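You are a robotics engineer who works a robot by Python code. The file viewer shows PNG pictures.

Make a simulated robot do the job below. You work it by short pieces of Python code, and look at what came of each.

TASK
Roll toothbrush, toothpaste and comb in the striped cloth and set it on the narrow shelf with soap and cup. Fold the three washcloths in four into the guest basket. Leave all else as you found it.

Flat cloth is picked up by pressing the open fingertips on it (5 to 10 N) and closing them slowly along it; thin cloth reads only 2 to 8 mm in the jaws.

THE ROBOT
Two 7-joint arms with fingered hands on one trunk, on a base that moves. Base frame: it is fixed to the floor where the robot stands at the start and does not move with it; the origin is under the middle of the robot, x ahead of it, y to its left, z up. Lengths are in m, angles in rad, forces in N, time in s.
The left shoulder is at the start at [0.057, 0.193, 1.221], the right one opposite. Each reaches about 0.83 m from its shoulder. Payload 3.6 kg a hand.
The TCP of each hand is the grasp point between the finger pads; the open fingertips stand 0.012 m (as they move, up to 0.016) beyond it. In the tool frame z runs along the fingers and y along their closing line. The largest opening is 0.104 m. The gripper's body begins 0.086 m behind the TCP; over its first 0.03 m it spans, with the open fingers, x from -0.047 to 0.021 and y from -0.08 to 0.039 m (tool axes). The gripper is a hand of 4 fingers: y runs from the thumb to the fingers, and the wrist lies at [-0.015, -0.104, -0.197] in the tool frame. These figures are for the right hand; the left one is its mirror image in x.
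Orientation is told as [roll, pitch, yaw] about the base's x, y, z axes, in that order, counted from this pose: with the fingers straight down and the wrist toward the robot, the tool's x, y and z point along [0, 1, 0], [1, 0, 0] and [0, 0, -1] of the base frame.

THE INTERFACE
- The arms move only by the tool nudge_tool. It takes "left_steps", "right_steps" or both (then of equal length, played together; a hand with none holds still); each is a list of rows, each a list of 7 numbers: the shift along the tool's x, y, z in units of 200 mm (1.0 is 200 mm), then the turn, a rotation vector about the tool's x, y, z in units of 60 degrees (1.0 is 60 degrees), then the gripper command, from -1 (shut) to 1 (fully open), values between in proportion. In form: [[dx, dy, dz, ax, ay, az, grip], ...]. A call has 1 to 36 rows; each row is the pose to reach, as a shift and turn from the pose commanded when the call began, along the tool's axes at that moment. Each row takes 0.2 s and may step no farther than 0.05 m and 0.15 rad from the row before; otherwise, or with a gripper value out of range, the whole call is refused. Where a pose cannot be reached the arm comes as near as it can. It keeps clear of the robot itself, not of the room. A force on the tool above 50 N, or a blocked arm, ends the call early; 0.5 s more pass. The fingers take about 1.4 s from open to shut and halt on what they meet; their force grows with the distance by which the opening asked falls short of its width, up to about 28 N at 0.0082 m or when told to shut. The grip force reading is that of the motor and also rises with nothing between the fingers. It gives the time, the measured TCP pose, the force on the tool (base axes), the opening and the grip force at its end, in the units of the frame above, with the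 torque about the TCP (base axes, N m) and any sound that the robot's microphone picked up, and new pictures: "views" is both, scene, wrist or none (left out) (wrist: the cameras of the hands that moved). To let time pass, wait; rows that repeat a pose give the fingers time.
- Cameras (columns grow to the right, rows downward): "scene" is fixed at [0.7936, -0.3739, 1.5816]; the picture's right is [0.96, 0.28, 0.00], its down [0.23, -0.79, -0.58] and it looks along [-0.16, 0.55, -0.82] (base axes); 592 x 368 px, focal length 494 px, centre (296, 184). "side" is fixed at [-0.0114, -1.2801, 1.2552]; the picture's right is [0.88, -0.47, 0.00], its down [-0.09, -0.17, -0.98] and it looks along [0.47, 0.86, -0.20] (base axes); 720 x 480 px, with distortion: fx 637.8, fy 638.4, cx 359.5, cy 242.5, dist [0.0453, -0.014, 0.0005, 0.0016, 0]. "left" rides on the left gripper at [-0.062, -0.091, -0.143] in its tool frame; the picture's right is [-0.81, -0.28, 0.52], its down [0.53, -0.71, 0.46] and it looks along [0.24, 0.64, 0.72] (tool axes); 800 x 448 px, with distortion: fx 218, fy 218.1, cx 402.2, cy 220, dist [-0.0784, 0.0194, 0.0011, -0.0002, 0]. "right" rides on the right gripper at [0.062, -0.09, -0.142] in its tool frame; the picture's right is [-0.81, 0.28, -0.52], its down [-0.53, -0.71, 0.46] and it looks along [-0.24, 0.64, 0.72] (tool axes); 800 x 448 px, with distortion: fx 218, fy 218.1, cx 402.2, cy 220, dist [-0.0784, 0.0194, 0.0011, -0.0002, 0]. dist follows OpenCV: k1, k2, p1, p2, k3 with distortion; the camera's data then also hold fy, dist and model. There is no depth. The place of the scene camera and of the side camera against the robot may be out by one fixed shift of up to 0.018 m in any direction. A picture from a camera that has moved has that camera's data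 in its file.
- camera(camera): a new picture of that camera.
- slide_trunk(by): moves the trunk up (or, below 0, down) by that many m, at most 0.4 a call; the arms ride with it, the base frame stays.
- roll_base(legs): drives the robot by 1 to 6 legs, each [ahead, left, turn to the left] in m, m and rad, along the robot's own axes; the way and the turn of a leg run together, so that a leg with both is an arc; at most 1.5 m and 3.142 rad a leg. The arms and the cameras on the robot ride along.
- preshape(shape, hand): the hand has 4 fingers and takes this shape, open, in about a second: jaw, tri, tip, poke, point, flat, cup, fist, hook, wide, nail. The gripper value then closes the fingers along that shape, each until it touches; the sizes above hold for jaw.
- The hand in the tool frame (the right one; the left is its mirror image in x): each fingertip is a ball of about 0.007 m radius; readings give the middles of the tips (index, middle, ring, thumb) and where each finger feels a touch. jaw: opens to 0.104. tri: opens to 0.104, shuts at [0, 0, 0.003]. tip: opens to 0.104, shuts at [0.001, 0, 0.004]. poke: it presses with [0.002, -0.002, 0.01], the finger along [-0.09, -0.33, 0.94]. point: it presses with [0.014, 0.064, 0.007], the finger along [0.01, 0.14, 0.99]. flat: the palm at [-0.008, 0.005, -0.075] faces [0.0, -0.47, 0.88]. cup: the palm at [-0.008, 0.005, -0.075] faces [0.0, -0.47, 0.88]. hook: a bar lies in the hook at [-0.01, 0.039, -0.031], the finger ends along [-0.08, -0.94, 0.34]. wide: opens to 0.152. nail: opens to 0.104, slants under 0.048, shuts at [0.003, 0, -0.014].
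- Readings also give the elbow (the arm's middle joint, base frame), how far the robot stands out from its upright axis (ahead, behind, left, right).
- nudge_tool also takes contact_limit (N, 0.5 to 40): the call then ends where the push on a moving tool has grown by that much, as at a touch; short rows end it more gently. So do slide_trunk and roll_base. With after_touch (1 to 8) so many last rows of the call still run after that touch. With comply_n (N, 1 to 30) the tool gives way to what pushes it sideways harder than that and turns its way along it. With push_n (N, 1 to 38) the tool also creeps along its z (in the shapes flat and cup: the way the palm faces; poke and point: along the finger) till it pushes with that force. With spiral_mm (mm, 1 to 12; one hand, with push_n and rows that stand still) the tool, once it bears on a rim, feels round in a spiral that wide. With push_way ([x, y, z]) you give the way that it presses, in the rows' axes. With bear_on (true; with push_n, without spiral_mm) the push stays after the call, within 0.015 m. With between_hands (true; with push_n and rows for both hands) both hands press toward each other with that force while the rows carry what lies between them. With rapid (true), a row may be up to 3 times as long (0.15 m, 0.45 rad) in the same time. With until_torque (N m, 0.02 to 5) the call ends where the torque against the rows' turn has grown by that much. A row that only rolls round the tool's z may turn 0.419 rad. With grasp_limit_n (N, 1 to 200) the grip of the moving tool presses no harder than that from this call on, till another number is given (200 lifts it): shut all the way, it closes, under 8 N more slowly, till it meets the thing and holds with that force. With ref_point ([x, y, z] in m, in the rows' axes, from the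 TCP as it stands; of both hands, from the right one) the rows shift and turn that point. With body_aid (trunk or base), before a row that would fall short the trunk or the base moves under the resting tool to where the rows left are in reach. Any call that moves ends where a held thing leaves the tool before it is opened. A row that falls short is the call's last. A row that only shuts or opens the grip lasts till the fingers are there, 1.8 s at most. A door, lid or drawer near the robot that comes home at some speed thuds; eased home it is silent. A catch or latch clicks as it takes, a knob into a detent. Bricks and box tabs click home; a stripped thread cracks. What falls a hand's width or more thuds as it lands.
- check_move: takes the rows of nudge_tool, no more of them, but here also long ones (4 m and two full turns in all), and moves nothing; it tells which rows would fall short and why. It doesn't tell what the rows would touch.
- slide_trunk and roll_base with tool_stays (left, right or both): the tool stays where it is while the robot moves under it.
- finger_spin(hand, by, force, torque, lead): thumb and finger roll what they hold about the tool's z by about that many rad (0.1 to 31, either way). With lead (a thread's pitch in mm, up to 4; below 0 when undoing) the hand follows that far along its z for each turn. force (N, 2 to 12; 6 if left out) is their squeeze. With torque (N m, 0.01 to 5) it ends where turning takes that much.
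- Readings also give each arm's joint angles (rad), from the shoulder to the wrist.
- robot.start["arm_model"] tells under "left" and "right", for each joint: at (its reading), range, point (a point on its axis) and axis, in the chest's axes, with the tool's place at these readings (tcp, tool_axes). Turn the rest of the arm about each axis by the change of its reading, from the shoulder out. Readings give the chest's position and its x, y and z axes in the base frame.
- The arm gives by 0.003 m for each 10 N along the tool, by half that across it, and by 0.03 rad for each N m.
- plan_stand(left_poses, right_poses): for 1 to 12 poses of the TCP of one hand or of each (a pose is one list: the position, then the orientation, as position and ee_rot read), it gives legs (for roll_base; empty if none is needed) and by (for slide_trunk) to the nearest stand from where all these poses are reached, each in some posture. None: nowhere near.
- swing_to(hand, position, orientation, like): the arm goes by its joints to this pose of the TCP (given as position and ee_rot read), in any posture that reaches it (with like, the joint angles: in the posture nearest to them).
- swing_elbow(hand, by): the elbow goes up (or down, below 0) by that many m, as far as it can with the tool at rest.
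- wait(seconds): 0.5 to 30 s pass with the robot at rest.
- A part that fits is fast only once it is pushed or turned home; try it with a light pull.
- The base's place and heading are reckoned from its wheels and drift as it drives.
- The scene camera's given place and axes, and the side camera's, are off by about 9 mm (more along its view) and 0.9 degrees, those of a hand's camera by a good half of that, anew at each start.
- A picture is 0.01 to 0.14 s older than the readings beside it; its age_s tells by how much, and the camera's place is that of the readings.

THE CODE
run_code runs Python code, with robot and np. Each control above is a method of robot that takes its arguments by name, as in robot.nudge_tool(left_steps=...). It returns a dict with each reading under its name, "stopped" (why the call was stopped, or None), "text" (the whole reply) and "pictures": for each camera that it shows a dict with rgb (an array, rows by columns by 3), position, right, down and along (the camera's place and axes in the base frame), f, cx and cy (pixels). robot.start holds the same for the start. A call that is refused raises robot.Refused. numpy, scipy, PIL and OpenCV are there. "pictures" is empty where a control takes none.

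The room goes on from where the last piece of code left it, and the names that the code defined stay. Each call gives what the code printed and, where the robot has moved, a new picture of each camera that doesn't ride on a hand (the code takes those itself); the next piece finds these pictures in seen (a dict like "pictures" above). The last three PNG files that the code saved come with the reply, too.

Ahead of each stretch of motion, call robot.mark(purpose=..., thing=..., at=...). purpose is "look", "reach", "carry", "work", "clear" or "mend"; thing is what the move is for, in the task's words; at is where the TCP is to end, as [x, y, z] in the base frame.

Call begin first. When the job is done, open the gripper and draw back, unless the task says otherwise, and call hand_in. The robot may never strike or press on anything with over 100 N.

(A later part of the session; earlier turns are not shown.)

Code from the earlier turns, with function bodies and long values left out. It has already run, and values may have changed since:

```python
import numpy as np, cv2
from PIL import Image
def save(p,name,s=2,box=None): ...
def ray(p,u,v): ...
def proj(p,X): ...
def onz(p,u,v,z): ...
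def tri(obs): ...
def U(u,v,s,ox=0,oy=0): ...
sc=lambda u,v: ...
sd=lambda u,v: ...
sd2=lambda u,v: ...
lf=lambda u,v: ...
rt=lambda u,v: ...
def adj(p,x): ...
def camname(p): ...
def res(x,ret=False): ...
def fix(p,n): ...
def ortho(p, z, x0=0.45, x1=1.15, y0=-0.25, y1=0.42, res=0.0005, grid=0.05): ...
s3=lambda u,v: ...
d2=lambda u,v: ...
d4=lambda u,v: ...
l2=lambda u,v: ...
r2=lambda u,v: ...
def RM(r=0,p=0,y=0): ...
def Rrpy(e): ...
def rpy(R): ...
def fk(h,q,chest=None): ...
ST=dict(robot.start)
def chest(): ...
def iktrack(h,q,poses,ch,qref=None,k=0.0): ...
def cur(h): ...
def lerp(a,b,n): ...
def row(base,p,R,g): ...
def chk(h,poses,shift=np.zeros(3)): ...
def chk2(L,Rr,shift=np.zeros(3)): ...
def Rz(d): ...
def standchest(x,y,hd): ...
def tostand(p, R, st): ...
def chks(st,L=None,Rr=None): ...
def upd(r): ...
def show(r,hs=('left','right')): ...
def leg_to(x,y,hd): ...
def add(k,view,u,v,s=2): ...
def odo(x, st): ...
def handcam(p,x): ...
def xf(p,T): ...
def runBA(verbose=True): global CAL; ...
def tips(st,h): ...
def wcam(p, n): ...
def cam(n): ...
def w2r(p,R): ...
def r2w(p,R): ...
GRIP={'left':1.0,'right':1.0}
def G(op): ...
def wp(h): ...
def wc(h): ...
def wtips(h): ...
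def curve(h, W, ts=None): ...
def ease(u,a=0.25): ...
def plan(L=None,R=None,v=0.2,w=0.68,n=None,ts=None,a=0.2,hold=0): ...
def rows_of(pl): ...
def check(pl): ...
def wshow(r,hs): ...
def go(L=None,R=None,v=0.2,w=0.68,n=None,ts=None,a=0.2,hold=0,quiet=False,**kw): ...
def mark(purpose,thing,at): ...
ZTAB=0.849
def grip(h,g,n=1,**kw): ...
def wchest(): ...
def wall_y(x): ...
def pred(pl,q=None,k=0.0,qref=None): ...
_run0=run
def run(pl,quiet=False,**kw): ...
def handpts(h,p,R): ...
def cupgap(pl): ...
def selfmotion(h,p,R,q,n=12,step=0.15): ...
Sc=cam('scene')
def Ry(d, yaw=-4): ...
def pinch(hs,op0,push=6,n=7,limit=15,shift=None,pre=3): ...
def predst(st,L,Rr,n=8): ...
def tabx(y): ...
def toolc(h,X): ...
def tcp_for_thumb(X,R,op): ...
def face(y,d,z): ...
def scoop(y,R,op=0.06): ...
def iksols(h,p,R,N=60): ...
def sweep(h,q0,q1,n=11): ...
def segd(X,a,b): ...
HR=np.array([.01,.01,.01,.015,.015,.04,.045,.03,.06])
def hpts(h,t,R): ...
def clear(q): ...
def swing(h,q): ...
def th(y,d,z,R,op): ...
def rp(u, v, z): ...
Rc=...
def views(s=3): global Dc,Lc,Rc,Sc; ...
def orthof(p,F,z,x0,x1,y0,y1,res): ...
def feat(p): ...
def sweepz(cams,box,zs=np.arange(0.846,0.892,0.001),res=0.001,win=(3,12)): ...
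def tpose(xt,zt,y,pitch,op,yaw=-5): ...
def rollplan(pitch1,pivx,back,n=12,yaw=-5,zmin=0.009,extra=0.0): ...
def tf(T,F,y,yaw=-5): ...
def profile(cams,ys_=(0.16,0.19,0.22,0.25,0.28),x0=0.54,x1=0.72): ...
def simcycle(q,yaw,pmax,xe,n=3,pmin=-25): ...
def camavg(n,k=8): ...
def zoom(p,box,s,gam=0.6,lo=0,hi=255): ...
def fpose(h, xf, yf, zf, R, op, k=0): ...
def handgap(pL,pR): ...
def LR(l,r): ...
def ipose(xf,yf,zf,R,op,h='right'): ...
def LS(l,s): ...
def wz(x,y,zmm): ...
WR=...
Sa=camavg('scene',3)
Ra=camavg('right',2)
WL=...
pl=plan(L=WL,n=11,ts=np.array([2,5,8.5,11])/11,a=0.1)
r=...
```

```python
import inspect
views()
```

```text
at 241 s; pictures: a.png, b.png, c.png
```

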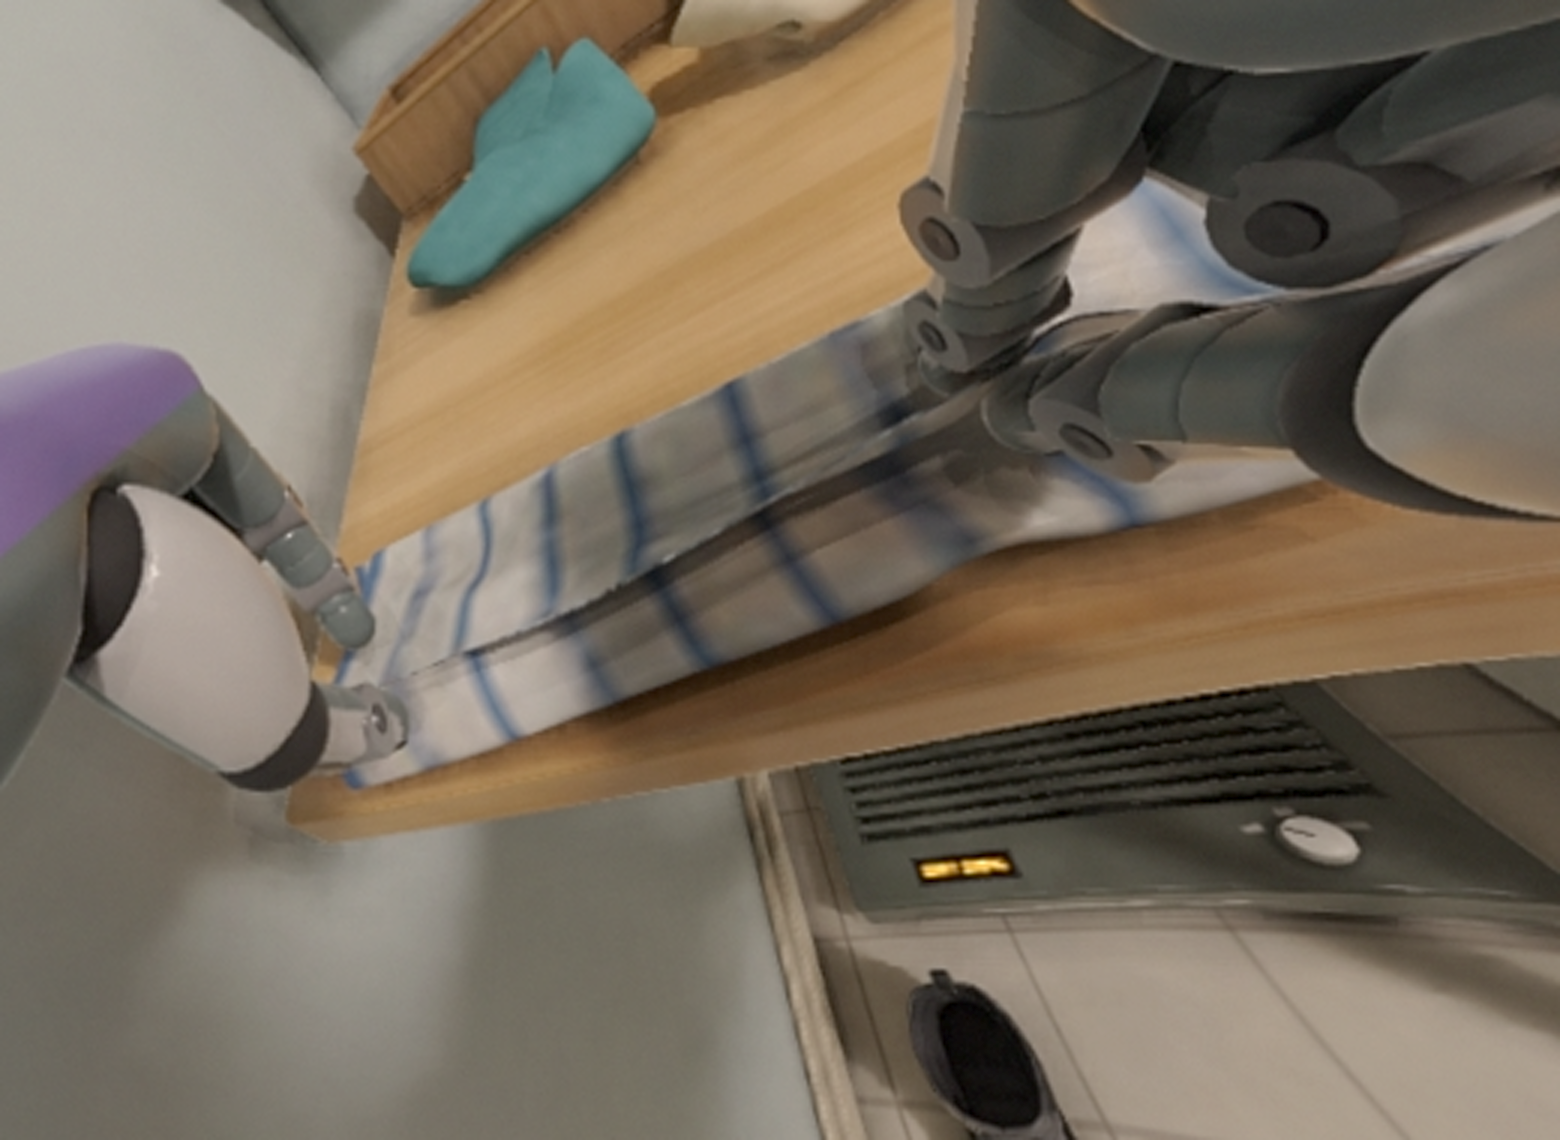

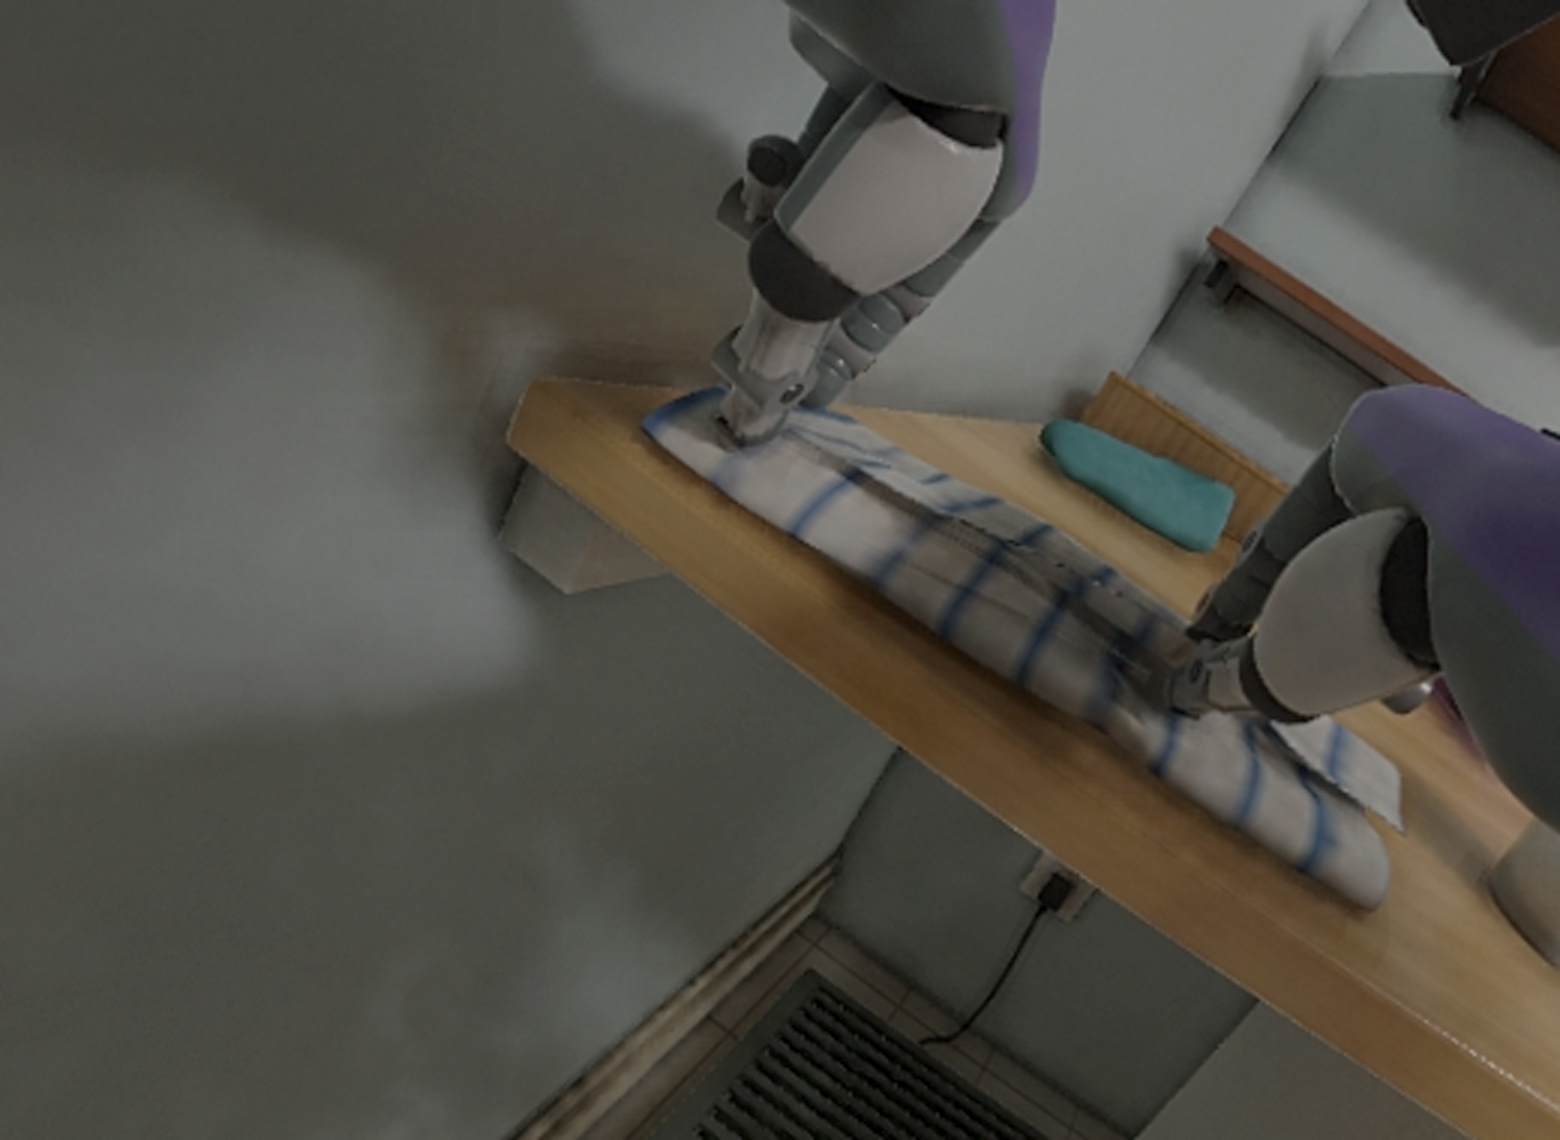

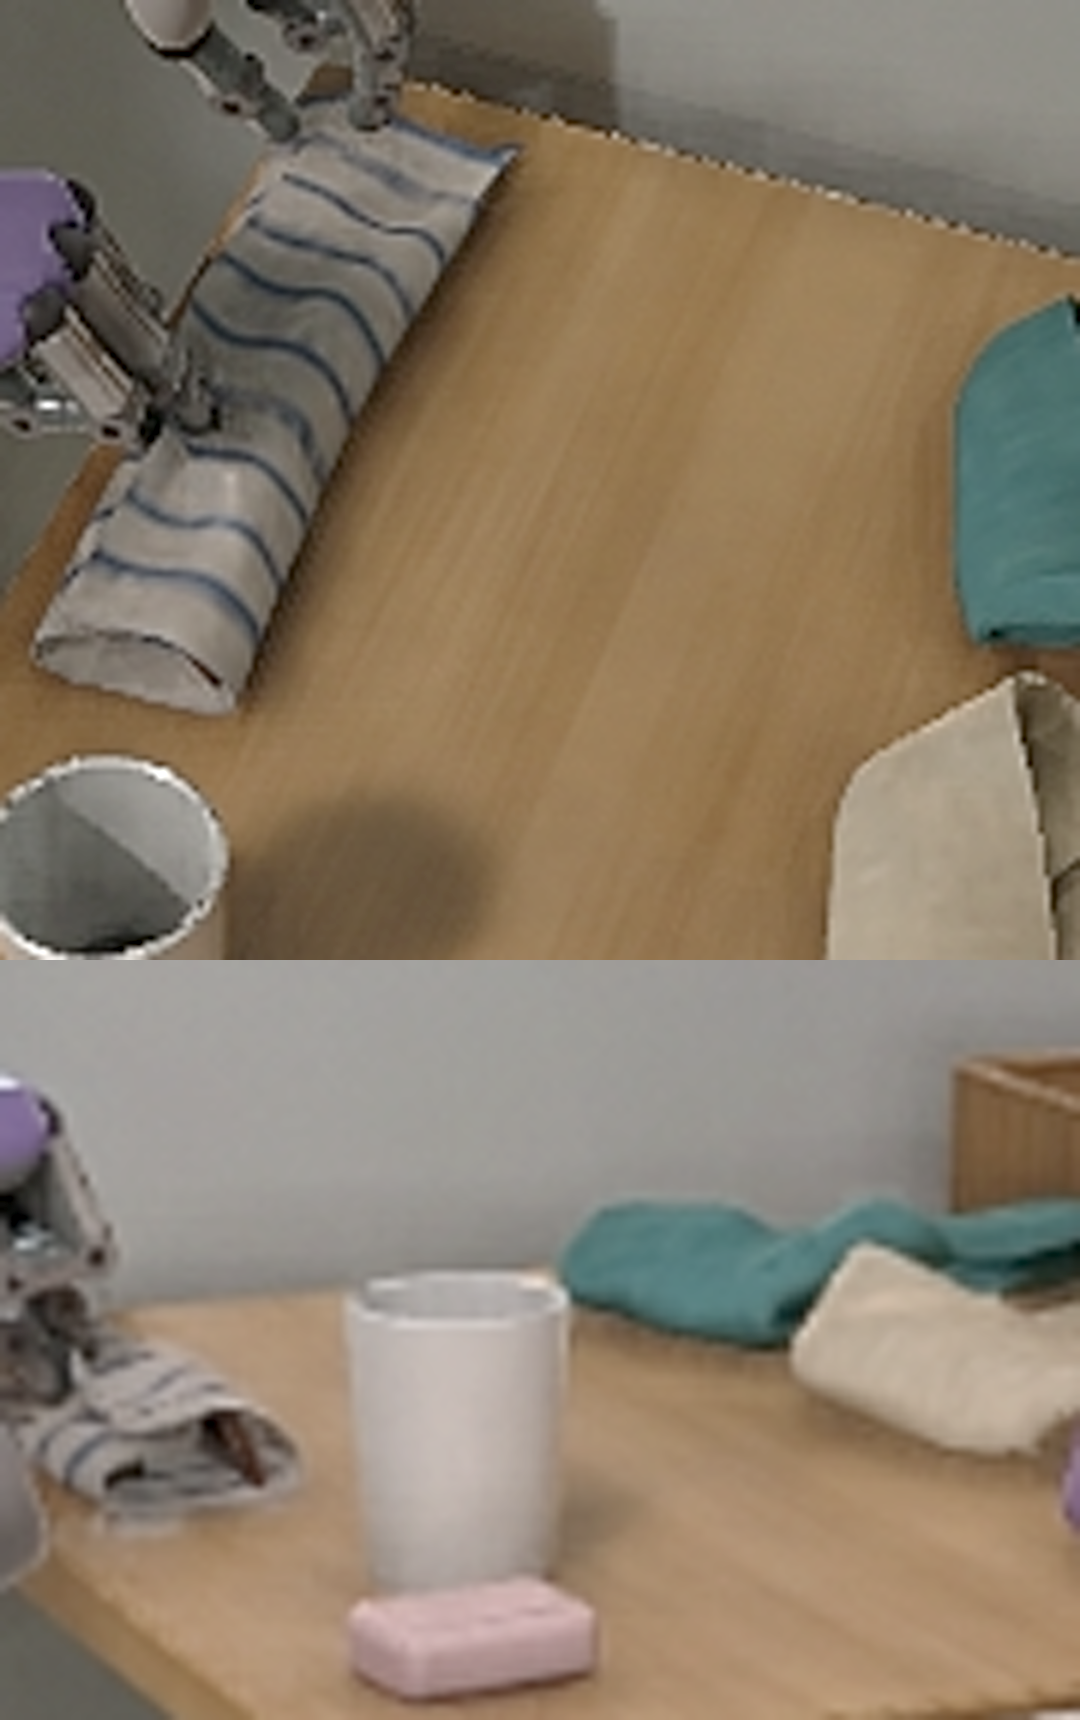

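```python
for k,v in ST.items():
    if k not in('text','pictures'): print(k, np.round(v,3) if not isinstance(v,(str,dict,type(None))) else v)
print(wtips('right').round(4)); print(wtips('left').round(4))
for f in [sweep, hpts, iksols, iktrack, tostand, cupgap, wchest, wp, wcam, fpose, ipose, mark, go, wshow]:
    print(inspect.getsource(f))
print(robot.start['text'][:3000])
```

```text
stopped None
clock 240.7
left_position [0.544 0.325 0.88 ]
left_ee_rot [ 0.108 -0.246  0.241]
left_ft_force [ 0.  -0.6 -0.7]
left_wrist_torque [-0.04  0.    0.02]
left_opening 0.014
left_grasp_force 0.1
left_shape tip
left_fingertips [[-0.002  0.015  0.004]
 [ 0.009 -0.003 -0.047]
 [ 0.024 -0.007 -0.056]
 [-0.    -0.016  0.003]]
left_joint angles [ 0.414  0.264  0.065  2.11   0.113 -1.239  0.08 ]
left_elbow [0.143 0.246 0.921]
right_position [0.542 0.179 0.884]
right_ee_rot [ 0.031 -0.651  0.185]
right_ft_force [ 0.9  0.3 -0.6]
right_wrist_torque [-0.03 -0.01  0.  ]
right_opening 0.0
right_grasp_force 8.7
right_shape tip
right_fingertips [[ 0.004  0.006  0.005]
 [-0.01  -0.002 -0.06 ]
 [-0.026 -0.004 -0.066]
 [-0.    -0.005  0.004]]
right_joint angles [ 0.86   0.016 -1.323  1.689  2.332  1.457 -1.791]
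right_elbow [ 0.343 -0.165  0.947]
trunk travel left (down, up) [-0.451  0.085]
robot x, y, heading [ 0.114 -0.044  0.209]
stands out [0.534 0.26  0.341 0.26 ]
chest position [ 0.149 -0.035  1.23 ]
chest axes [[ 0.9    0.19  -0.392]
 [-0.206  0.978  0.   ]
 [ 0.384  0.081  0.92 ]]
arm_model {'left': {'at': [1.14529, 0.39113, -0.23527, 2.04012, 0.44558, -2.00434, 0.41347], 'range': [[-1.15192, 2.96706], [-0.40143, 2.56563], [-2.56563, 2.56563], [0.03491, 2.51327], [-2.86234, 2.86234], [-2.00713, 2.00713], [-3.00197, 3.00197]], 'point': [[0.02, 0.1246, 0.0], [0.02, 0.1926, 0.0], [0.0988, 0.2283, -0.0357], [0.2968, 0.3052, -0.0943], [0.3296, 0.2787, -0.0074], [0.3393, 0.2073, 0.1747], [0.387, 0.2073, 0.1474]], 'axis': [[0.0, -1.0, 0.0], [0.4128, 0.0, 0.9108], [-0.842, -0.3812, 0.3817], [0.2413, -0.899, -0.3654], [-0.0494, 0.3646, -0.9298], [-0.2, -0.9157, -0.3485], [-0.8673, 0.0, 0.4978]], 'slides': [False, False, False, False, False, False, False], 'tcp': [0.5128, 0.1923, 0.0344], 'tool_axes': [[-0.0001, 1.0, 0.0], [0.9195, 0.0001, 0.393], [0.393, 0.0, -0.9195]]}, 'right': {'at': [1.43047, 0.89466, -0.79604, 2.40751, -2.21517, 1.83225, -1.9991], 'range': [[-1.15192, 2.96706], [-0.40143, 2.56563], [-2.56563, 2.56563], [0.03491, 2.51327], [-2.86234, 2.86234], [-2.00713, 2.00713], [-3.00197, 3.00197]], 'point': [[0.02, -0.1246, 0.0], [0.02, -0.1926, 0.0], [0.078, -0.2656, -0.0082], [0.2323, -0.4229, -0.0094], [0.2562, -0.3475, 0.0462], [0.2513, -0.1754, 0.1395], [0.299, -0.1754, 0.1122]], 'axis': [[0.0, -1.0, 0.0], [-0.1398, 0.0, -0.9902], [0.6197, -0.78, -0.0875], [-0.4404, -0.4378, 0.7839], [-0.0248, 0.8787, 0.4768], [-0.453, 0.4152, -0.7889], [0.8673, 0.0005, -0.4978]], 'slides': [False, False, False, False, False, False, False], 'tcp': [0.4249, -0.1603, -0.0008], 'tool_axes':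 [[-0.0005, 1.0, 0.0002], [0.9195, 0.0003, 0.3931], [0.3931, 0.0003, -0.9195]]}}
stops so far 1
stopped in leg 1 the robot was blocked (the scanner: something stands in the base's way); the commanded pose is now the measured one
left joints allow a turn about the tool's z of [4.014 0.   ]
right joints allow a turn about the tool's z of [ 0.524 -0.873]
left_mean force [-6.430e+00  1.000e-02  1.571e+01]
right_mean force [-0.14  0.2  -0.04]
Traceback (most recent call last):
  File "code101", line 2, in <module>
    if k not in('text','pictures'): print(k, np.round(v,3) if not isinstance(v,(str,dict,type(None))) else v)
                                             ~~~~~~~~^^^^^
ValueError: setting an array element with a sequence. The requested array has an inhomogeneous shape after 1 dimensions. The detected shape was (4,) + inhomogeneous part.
at 241 s; pictures: none, as the robot has not moved
```

```python
print(wtips('right').round(4)); print(wtips('left').round(4))
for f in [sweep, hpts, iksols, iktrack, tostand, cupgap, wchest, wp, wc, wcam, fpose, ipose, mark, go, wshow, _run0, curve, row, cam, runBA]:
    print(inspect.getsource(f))
print(CAL if not isinstance(CAL,dict) else {k:(np.round(v,4) if isinstance(v,np.ndarray) else v) for k,v in CAL.items()})
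print(robot.start['text'][:2500])
```

```text
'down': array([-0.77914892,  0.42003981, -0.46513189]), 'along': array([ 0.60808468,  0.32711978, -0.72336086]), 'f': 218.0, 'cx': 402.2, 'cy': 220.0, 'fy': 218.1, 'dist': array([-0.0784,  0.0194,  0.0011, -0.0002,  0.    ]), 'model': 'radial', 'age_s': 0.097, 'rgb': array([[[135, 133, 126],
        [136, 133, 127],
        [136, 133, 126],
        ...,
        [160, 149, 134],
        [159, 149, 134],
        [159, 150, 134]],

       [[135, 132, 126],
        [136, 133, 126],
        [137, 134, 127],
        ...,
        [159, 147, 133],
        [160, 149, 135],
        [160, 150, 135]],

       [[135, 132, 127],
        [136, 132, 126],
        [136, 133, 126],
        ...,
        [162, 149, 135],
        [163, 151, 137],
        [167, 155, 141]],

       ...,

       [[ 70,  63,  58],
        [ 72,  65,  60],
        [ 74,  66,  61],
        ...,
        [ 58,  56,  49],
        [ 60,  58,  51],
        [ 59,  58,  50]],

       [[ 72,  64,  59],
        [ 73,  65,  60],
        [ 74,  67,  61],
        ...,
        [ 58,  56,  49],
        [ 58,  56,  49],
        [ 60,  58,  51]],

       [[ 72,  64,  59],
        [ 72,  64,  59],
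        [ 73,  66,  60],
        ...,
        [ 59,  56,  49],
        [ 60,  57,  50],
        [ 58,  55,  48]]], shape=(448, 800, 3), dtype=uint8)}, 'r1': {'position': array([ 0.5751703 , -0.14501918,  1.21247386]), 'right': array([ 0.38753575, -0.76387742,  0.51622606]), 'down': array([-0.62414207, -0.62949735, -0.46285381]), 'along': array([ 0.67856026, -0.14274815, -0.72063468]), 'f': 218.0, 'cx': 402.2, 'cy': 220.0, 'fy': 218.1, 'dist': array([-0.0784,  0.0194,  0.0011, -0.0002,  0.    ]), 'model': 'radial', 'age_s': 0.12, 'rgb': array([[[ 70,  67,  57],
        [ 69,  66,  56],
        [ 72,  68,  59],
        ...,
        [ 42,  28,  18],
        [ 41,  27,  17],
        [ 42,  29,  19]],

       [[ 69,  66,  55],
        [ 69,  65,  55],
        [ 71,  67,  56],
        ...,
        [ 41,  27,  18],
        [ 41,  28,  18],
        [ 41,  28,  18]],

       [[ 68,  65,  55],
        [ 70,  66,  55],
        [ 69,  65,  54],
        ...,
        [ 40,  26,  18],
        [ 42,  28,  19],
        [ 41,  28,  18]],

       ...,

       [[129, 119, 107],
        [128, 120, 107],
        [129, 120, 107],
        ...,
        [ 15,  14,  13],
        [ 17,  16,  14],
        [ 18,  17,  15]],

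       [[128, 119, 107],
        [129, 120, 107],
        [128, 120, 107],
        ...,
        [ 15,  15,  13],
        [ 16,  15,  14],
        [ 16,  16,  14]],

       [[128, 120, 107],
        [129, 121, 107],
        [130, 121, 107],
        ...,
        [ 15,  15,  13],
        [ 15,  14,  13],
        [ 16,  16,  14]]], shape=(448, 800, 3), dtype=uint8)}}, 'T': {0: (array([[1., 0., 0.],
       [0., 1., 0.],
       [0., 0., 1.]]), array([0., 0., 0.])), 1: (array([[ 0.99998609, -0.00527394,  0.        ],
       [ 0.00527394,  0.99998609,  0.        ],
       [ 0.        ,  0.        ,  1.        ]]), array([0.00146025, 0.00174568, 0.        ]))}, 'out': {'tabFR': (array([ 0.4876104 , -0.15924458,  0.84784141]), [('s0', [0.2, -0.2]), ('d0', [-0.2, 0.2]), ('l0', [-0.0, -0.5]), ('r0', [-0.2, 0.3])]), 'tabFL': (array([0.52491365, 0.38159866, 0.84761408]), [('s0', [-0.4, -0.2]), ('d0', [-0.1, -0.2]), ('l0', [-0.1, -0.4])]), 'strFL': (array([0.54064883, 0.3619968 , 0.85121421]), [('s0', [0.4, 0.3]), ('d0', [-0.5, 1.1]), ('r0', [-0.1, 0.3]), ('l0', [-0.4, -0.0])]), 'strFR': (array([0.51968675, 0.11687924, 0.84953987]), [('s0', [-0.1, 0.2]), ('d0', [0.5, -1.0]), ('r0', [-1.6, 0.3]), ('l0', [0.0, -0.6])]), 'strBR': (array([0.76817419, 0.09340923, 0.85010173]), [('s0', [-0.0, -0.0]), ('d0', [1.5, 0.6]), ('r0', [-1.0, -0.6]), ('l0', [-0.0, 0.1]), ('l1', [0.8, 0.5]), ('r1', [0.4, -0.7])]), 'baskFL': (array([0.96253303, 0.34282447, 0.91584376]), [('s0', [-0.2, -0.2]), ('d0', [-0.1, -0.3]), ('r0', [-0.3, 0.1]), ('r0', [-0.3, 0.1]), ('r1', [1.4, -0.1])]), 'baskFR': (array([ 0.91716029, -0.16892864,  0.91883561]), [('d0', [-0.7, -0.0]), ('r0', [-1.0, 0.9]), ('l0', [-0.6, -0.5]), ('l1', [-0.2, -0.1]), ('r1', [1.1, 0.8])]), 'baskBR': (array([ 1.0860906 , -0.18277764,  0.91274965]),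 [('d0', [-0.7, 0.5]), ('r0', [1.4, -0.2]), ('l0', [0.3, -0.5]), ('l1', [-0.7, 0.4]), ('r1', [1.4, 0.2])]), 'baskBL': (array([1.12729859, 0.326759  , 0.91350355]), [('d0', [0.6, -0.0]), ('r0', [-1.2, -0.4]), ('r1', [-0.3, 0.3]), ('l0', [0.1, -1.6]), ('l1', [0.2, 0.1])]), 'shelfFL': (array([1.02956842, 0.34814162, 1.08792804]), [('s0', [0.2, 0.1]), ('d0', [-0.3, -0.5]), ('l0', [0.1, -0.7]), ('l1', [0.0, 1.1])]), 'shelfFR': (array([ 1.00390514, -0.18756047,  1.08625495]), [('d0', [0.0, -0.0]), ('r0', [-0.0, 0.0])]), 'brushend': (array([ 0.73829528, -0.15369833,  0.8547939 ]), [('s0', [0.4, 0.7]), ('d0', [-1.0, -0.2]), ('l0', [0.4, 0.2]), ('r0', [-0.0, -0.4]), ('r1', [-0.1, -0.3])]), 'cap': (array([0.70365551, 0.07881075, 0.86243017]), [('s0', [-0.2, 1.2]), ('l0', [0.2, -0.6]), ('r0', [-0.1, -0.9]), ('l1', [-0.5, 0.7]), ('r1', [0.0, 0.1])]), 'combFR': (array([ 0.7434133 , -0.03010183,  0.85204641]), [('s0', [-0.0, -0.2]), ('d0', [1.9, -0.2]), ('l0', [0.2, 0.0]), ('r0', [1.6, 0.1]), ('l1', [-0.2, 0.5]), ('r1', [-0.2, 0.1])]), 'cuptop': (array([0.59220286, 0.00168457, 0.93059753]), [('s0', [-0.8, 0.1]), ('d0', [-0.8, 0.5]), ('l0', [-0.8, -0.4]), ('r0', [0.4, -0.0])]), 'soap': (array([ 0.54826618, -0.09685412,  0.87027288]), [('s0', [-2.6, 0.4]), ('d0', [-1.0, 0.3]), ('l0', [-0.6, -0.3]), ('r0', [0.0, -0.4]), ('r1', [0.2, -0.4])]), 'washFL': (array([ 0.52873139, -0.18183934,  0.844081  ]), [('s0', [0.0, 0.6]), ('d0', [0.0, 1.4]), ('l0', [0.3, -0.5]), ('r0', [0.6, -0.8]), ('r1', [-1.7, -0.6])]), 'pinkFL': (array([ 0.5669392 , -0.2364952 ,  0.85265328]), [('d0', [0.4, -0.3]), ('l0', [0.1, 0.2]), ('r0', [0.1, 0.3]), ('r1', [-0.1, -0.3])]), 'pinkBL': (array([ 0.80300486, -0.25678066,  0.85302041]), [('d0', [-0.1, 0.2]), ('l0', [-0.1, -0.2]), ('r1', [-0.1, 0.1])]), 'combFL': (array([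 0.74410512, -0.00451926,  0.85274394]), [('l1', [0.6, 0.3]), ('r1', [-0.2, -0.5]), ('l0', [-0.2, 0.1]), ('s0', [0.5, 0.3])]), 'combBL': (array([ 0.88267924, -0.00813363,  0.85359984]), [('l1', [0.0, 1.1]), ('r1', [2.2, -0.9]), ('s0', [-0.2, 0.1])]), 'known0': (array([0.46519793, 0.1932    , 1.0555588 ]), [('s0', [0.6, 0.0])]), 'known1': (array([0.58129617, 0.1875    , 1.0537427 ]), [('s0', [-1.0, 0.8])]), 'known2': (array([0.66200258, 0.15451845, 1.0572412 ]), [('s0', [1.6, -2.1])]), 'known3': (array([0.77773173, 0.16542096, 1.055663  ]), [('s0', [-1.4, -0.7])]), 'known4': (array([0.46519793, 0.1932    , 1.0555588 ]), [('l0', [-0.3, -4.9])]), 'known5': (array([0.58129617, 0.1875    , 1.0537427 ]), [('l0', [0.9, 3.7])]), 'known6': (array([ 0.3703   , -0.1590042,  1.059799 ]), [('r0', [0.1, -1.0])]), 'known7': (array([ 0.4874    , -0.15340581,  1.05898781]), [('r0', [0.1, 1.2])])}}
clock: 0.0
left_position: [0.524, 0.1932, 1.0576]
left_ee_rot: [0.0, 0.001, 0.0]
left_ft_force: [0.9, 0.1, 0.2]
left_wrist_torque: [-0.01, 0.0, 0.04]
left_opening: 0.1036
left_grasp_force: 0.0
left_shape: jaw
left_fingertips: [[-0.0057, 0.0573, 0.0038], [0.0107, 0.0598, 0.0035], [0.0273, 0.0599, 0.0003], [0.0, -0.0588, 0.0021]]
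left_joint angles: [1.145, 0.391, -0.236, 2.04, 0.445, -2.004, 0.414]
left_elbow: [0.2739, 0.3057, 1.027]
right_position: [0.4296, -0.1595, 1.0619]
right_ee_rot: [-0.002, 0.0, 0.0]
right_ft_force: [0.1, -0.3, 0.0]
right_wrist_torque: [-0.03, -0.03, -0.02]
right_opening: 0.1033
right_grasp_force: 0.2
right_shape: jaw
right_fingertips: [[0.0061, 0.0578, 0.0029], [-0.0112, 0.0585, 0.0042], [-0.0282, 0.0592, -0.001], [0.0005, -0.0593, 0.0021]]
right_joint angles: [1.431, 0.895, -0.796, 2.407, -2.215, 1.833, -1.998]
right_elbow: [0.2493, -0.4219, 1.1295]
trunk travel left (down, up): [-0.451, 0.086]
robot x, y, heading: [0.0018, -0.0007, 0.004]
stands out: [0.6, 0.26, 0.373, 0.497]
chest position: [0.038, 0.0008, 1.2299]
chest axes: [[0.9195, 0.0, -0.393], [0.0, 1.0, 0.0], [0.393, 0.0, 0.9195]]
at 241 s; pictures: none, as the robot has not moved
```

```python
print(wtips('right').round(4)); print(wtips('left').round(4))
print(CAL.keys(), HR)
```

```text
[[0.5496 0.1893 0.8831]
 [0.5088 0.1652 0.93  ]
 [0.5062 0.1476 0.9332]
 [0.5414 0.1833 0.877 ]]
[[0.5587 0.3325 0.8802]
 [0.5281 0.33   0.926 ]
 [0.5185 0.3425 0.9355]
 [0.5289 0.3264 0.8741]]
dict_keys(['x', 'C', 'T', 'out']) [0.01  0.01  0.01  0.015 0.015 0.04  0.045 0.03  0.06 ]
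at 241 s; pictures: none, as the robot has not moved
```

```python
def RS(tau,psi,h='right'):
    t,p=np.radians(tau),np.radians(psi); z=np.array([np.sin(t)*np.cos(p),np.sin(t)*np.sin(p),-np.cos(t)]); y=np.array([np.sin(p),-np.cos(p),0])*(1 if h=='right' else -1)
    return np.c_[np.cross(y,z),y,z]
print(np.degrees(rpy(RS(40,88))).round(1))
pR,RR=wc('right'); pL,RL=wc('left')
WR=[(pR+[-0.002,0,0.002],RR,G(0.008)),(pR+[-0.024,-0.004,0.005],RR,G(0.010)),((0.505,0.12,0.95),RM(5,-40,15),G(0.02)),((0.52,0.0,1.04),RM(10,-60,25),G(0.05))]
WL=[(pL+[0,0,0.005],RL,None),(pL+[0,-0.005,0.025],RL,None),((0.548,0.30,0.94),RM(2,-8,5),G(0.06)),((0.553,0.225,0.96),RM(0,0,-5),G(0.09))]
pl=plan(L=WL,R=WR,ts=[0.15,0.35,0.65,1],v=0.2); print(len(pl['left']))
o=pred(pl); cupgap(pl); print(min(handgap(a,b) for a,b in zip(pl['left'],pl['right'])))
q0=o['right'][-1][0]
SOAP=np.array([0.548,-0.096,ZTAB+0.013]); Rsp=RS(40,88); pre=SOAP-Rsp[:,2]*0.02+[0,0,0.09]
S=iksols('right',pre,Rsp,30)
for s in sorted(S,key=lambda s:s[2][3][2]): 
    if s[0][5]<0: print(s[0].round(2),s[2][3].round(2))
```

```text
[40.  0. -2.]
14
left end q [ 0.78  0.27 -0.11  2.14  0.42 -1.8   0.04] err 0.0001 elbow end [0.246 0.267 0.953] min wall gap elbow 0.058 wrist 0.032 min elbow z 0.922
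right end q [ 0.66  0.89 -1.11  2.51  2.13  0.96 -1.59] err 0.0056 elbow end [ 0.324 -0.423  1.016] min wall gap elbow 0.489 wrist 0.206 min elbow z 0.938
left cup gap 0.178
right cup gap 0.083
0.017544858358651202
[ 0.55 -0.37  0.55  2.46  0.41 -1.88  0.09] [ 0.25 -0.11  0.93]
[ 0.56 -0.38  0.55  2.46  0.4  -1.88  0.08] [ 0.26 -0.1   0.93]
[ 0.57 -0.4   0.57  2.46  0.39 -1.89  0.05] [ 0.26 -0.1   0.94]
[ 0.25  0.66  0.05  2.46  0.72 -1.22  1.03] [ 0.24 -0.41  0.97]
[ 0.24  0.78 -0.    2.46  0.71 -1.13  1.14] [ 0.25 -0.43  1.  ]
[ 0.25  0.88 -0.05  2.46  0.7  -1.06  1.23] [ 0.26 -0.45  1.02]
[ 0.33  1.16 -0.26  2.46  0.61 -0.87  1.53] [ 0.29 -0.49  1.09]
[ 0.59  1.34 -0.59  2.46  0.5  -0.76  1.77] [ 0.31 -0.5   1.14]
[ 0.9   1.41 -0.94  2.46  0.43 -0.72  1.89] [ 0.32 -0.5   1.16]
[ 1.89  1.42 -1.99  2.46  0.29 -0.67  2.12] [ 0.34 -0.5   1.2 ]
[-0.39  2.33  0.02  2.46 -0.44 -0.73 -3.  ] [ 0.43 -0.4   1.35]
at 241 s; pictures: none, as the robot has not moved
```

```python
WR=[(pR+[-0.002,0,0.002],RR,G(0.008)),(pR+[-0.024,-0.004,0.005],RR,G(0.010)),((0.495,0.12,0.955),RM(5,-42,15),G(0.04))]
WL=[(pL+[0,0,0.005],RL,None),(pL+[0,-0.005,0.025],RL,None),((0.548,0.295,0.945),RM(2,-8,3),G(0.06))]
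pl=plan(L=WL,R=WR,ts=[0.25,0.6,1],n=11); o=pred(pl); cupgap(pl); print(min(handgap(a,b) for a,b in zip(pl['left'],pl['right'])))
q0=o['right'][-1][0]
pre=SOAP+[0,0,0.085]
for qs in ([0.25,0.66,0.05,2.46,0.72,-1.22,1.03],[0.3,0.3,0.25,2.46,0.7,-1.5,0.7]):
    q1=iktrack('right',qs,[(pre,Rsp)],wchest())[-1]; print(q1[0].round(2),q1[1]); sweep('right',q0,q1[0])
```

```text
left end q [ 0.62  0.33  0.06  2.16  0.39 -1.58  0.  ] err 0.0001 elbow end [0.196 0.279 0.94 ] min wall gap elbow 0.059 wrist 0.032 min elbow z 0.922
right end q [ 0.82  0.25 -1.38  2.18  2.29  1.54 -1.92] err 0.0002 elbow end [ 0.347 -0.237  0.942] min wall gap elbow 0.489 wrist 0.206 min elbow z 0.938
left cup gap 0.216
right cup gap 0.110
0.017557595262749012
[ 0.24  0.61 -0.02  2.42  0.64 -1.18  1.02] 6.038379903511861e-06
0.0 tcp [0.49 0.12 0.96] fing [0.53 0.13 0.97] thumb [0.47 0.11 0.92] cam [0.32 0.12 1.  ] wr [0.3  0.04 1.03] elb [ 0.35 -0.24  0.94]
0.1 tcp [0.52 0.13 1.02] fing [0.55 0.13 1.05] thumb [0.5  0.14 0.99] cam [0.34 0.11 1.05] wr [0.33 0.02 1.04] elb [ 0.34 -0.25  0.94]
0.2 tcp [0.53 0.13 1.09] fing [0.56 0.12 1.12] thumb [0.52 0.14 1.05] cam [0.36 0.09 1.08] wr [0.35 0.   1.04] elb [ 0.33 -0.27  0.94]
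0.3 tcp [0.52 0.12 1.14] fing [0.55 0.11 1.17] thumb [0.51 0.14 1.1 ] cam [0.36 0.06 1.1 ] wr [ 0.37 -0.02  1.04] elb [ 0.31 -0.28  0.93]
0.4 tcp [0.51 0.11 1.16] fing [0.53 0.11 1.19] thumb [0.49 0.13 1.13] cam [0.36 0.02 1.1 ] wr [ 0.39 -0.05  1.05] elb [ 0.3  -0.3   0.93]
0.5 tcp [0.49 0.1  1.16] fing [0.51 0.11 1.19] thumb [0.47 0.12 1.12] cam [ 0.36 -0.01  1.1 ] wr [ 0.41 -0.08  1.05] elb [ 0.29 -0.31  0.94]
0.6 tcp [0.48 0.1  1.13] fing [0.5  0.11 1.16] thumb [0.46 0.1  1.09] cam [ 0.37 -0.04  1.1 ] wr [ 0.42 -0.11  1.05] elb [ 0.28 -0.33  0.94]
0.7 tcp [0.49 0.08 1.09] fing [0.51 0.1  1.11] thumb [0.46 0.08 1.05] cam [ 0.38 -0.07  1.1 ] wr [ 0.43 -0.14  1.06] elb [ 0.27 -0.35  0.94]
0.8 tcp [0.5  0.04 1.03] fing [0.53 0.06 1.05] thumb [0.47 0.04 1.01] cam [ 0.4  -0.09  1.1 ] wr [ 0.44 -0.17  1.07] elb [ 0.26 -0.36  0.95]
0.9 tcp [ 0.53 -0.02  0.98] fing [0.56 0.   0.99] thumb [ 0.49 -0.02  0.97] cam [ 0.42 -0.11  1.1 ] wr [ 0.44 -0.2   1.08] elb [ 0.24 -0.38  0.96]
1.0 tcp [ 0.55 -0.1   0.95] fing [ 0.59 -0.09  0.94] thumb [ 0.51 -0.09  0.94] cam [ 0.46 -0.14  1.1 ] wr [ 0.44 -0.23  1.09] elb [ 0.23 -0.39  0.96]
[ 0.27  0.23  0.15  2.42  0.62 -1.42  0.68] 1.5108483983044832e-05
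0.0 tcp [0.49 0.12 0.96] fing [0.53 0.13 0.97] thumb [0.47 0.11 0.92] cam [0.32 0.12 1.  ] wr [0.3  0.04 1.03] elb [ 0.35 -0.24  0.94]
0.1 tcp [0.52 0.14 1.04] fing [0.55 0.14 1.07] thumb [0.5  0.15 1.  ] cam [0.34 0.12 1.06] wr [0.33 0.03 1.05] elb [ 0.34 -0.24  0.94]
0.2 tcp [0.53 0.14 1.12] fing [0.56 0.14 1.15] thumb [0.52 0.16 1.08] cam [0.35 0.1  1.1 ] wr [0.35 0.01 1.06] elb [ 0.32 -0.24  0.93]
0.3 tcp [0.52 0.13 1.18] fing [0.54 0.12 1.21] thumb [0.51 0.15 1.14] cam [0.36 0.07 1.12] wr [ 0.38 -0.    1.07] elb [ 0.31 -0.25  0.93]
0.4 tcp [0.51 0.12 1.21] fing [0.53 0.11 1.24] thumb [0.5  0.14 1.17] cam [0.36 0.04 1.13] wr [ 0.4  -0.03  1.08] elb [ 0.3  -0.25  0.92]
0.5 tcp [0.49 0.11 1.21] fing [0.51 0.11 1.24] thumb [0.48 0.13 1.17] cam [0.37 0.01 1.13] wr [ 0.42 -0.06  1.08] elb [ 0.29 -0.26  0.92]
0.6 tcp [0.49 0.11 1.18] fing [0.51 0.11 1.21] thumb [0.48 0.12 1.14] cam [ 0.38 -0.02  1.12] wr [ 0.43 -0.09  1.08] elb [ 0.27 -0.27  0.92]
0.7 tcp [0.51 0.09 1.13] fing [0.53 0.1  1.16] thumb [0.49 0.09 1.09] cam [ 0.39 -0.05  1.12] wr [ 0.44 -0.12  1.09] elb [ 0.26 -0.27  0.92]
0.8 tcp [0.53 0.05 1.07] fing [0.56 0.07 1.09] thumb [0.5  0.05 1.04] cam [ 0.41 -0.08  1.11] wr [ 0.45 -0.16  1.09] elb [ 0.24 -0.28  0.92]
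0.9 tcp [ 0.55 -0.01  1.  ] fing [0.58 0.   1.01] thumb [ 0.51 -0.01  0.98] cam [ 0.43 -0.1   1.11] wr [ 0.44 -0.19  1.09] elb [ 0.23 -0.29  0.92]
1.0 tcp [ 0.55 -0.1   0.95] fing [ 0.59 -0.09  0.94] thumb [ 0.51 -0.09  0.94] cam [ 0.46 -0.14  1.1 ] wr [ 0.44 -0.23  1.09] elb [ 0.21 -0.29  0.92]
at 241 s; pictures: none, as the robot has not moved
```

```python
WR=[(pR+[-0.002,0,0.002],RR,G(0.008)),(pR+[-0.024,-0.004,0.005],RR,G(0.010)),((0.505,0.12,0.95),RM(5,-40,15),G(0.02)),((0.545,0.02,1.02),RM(15,-52,22),G(0.06))]
WL=[(pL+[0,0,0.005],RL,None),(pL+[0,-0.005,0.025],RL,None),((0.548,0.30,0.935),RM(2,-8,5),G(0.06)),((0.553,0.235,0.95),RM(0,-3,-5),G(0.09))]
pl=plan(L=WL,R=WR,ts=[0.17,0.42,0.68,1],n=18); o=pred(pl); cupgap(pl); g_=min(handgap(a,b) for a,b in zip(pl['left'],pl['right'])); print(g_)
assert g_>0.015
mark('clear','striped cloth',(0.545,0.02,1.02))
r=run(pl); views()
```

```text
left end q [ 0.72  0.28 -0.07  2.15  0.43 -1.71  0.01] err 0.0001 elbow end [0.227 0.269 0.946] min wall gap elbow 0.060 wrist 0.032 min elbow z 0.922
right end q [ 0.87  0.87 -1.19  2.47  2.42  1.02 -1.6 ] err 0.0002 elbow end [ 0.363 -0.408  1.028] min wall gap elbow 0.489 wrist 0.206 min elbow z 0.939
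left cup gap 0.185
right cup gap 0.073
0.017559787588129455
t 245.6 stopped: None
  l [0.5517 0.2353 0.9511] rpy [ 0.1 -2.9 -4.8] F [0.1, -0.7, 0.5] op 0.0953 gf 0.1 elb [0.226 0.269 0.945] q [ 0.72  0.29 -0.07  2.15  0.44 -1.71  0.02]
  r [0.5461 0.0195 1.0178] rpy [ 15.4 -52.   21.6] F [0.3, 0.5, 0.4] op 0.0602 gf 0.1 elb [ 0.36  -0.413  1.027] q [ 0.86  0.87 -1.19  2.46  2.4   1.01 -1.59]
  | left joints allow a turn about the tool's z of: [3.665, -1.571]
  | right joints allow a turn about the tool's z of: [1.92, -4.189]
at 246 s; pictures: scene, side, a.png, b.png, c.png
```

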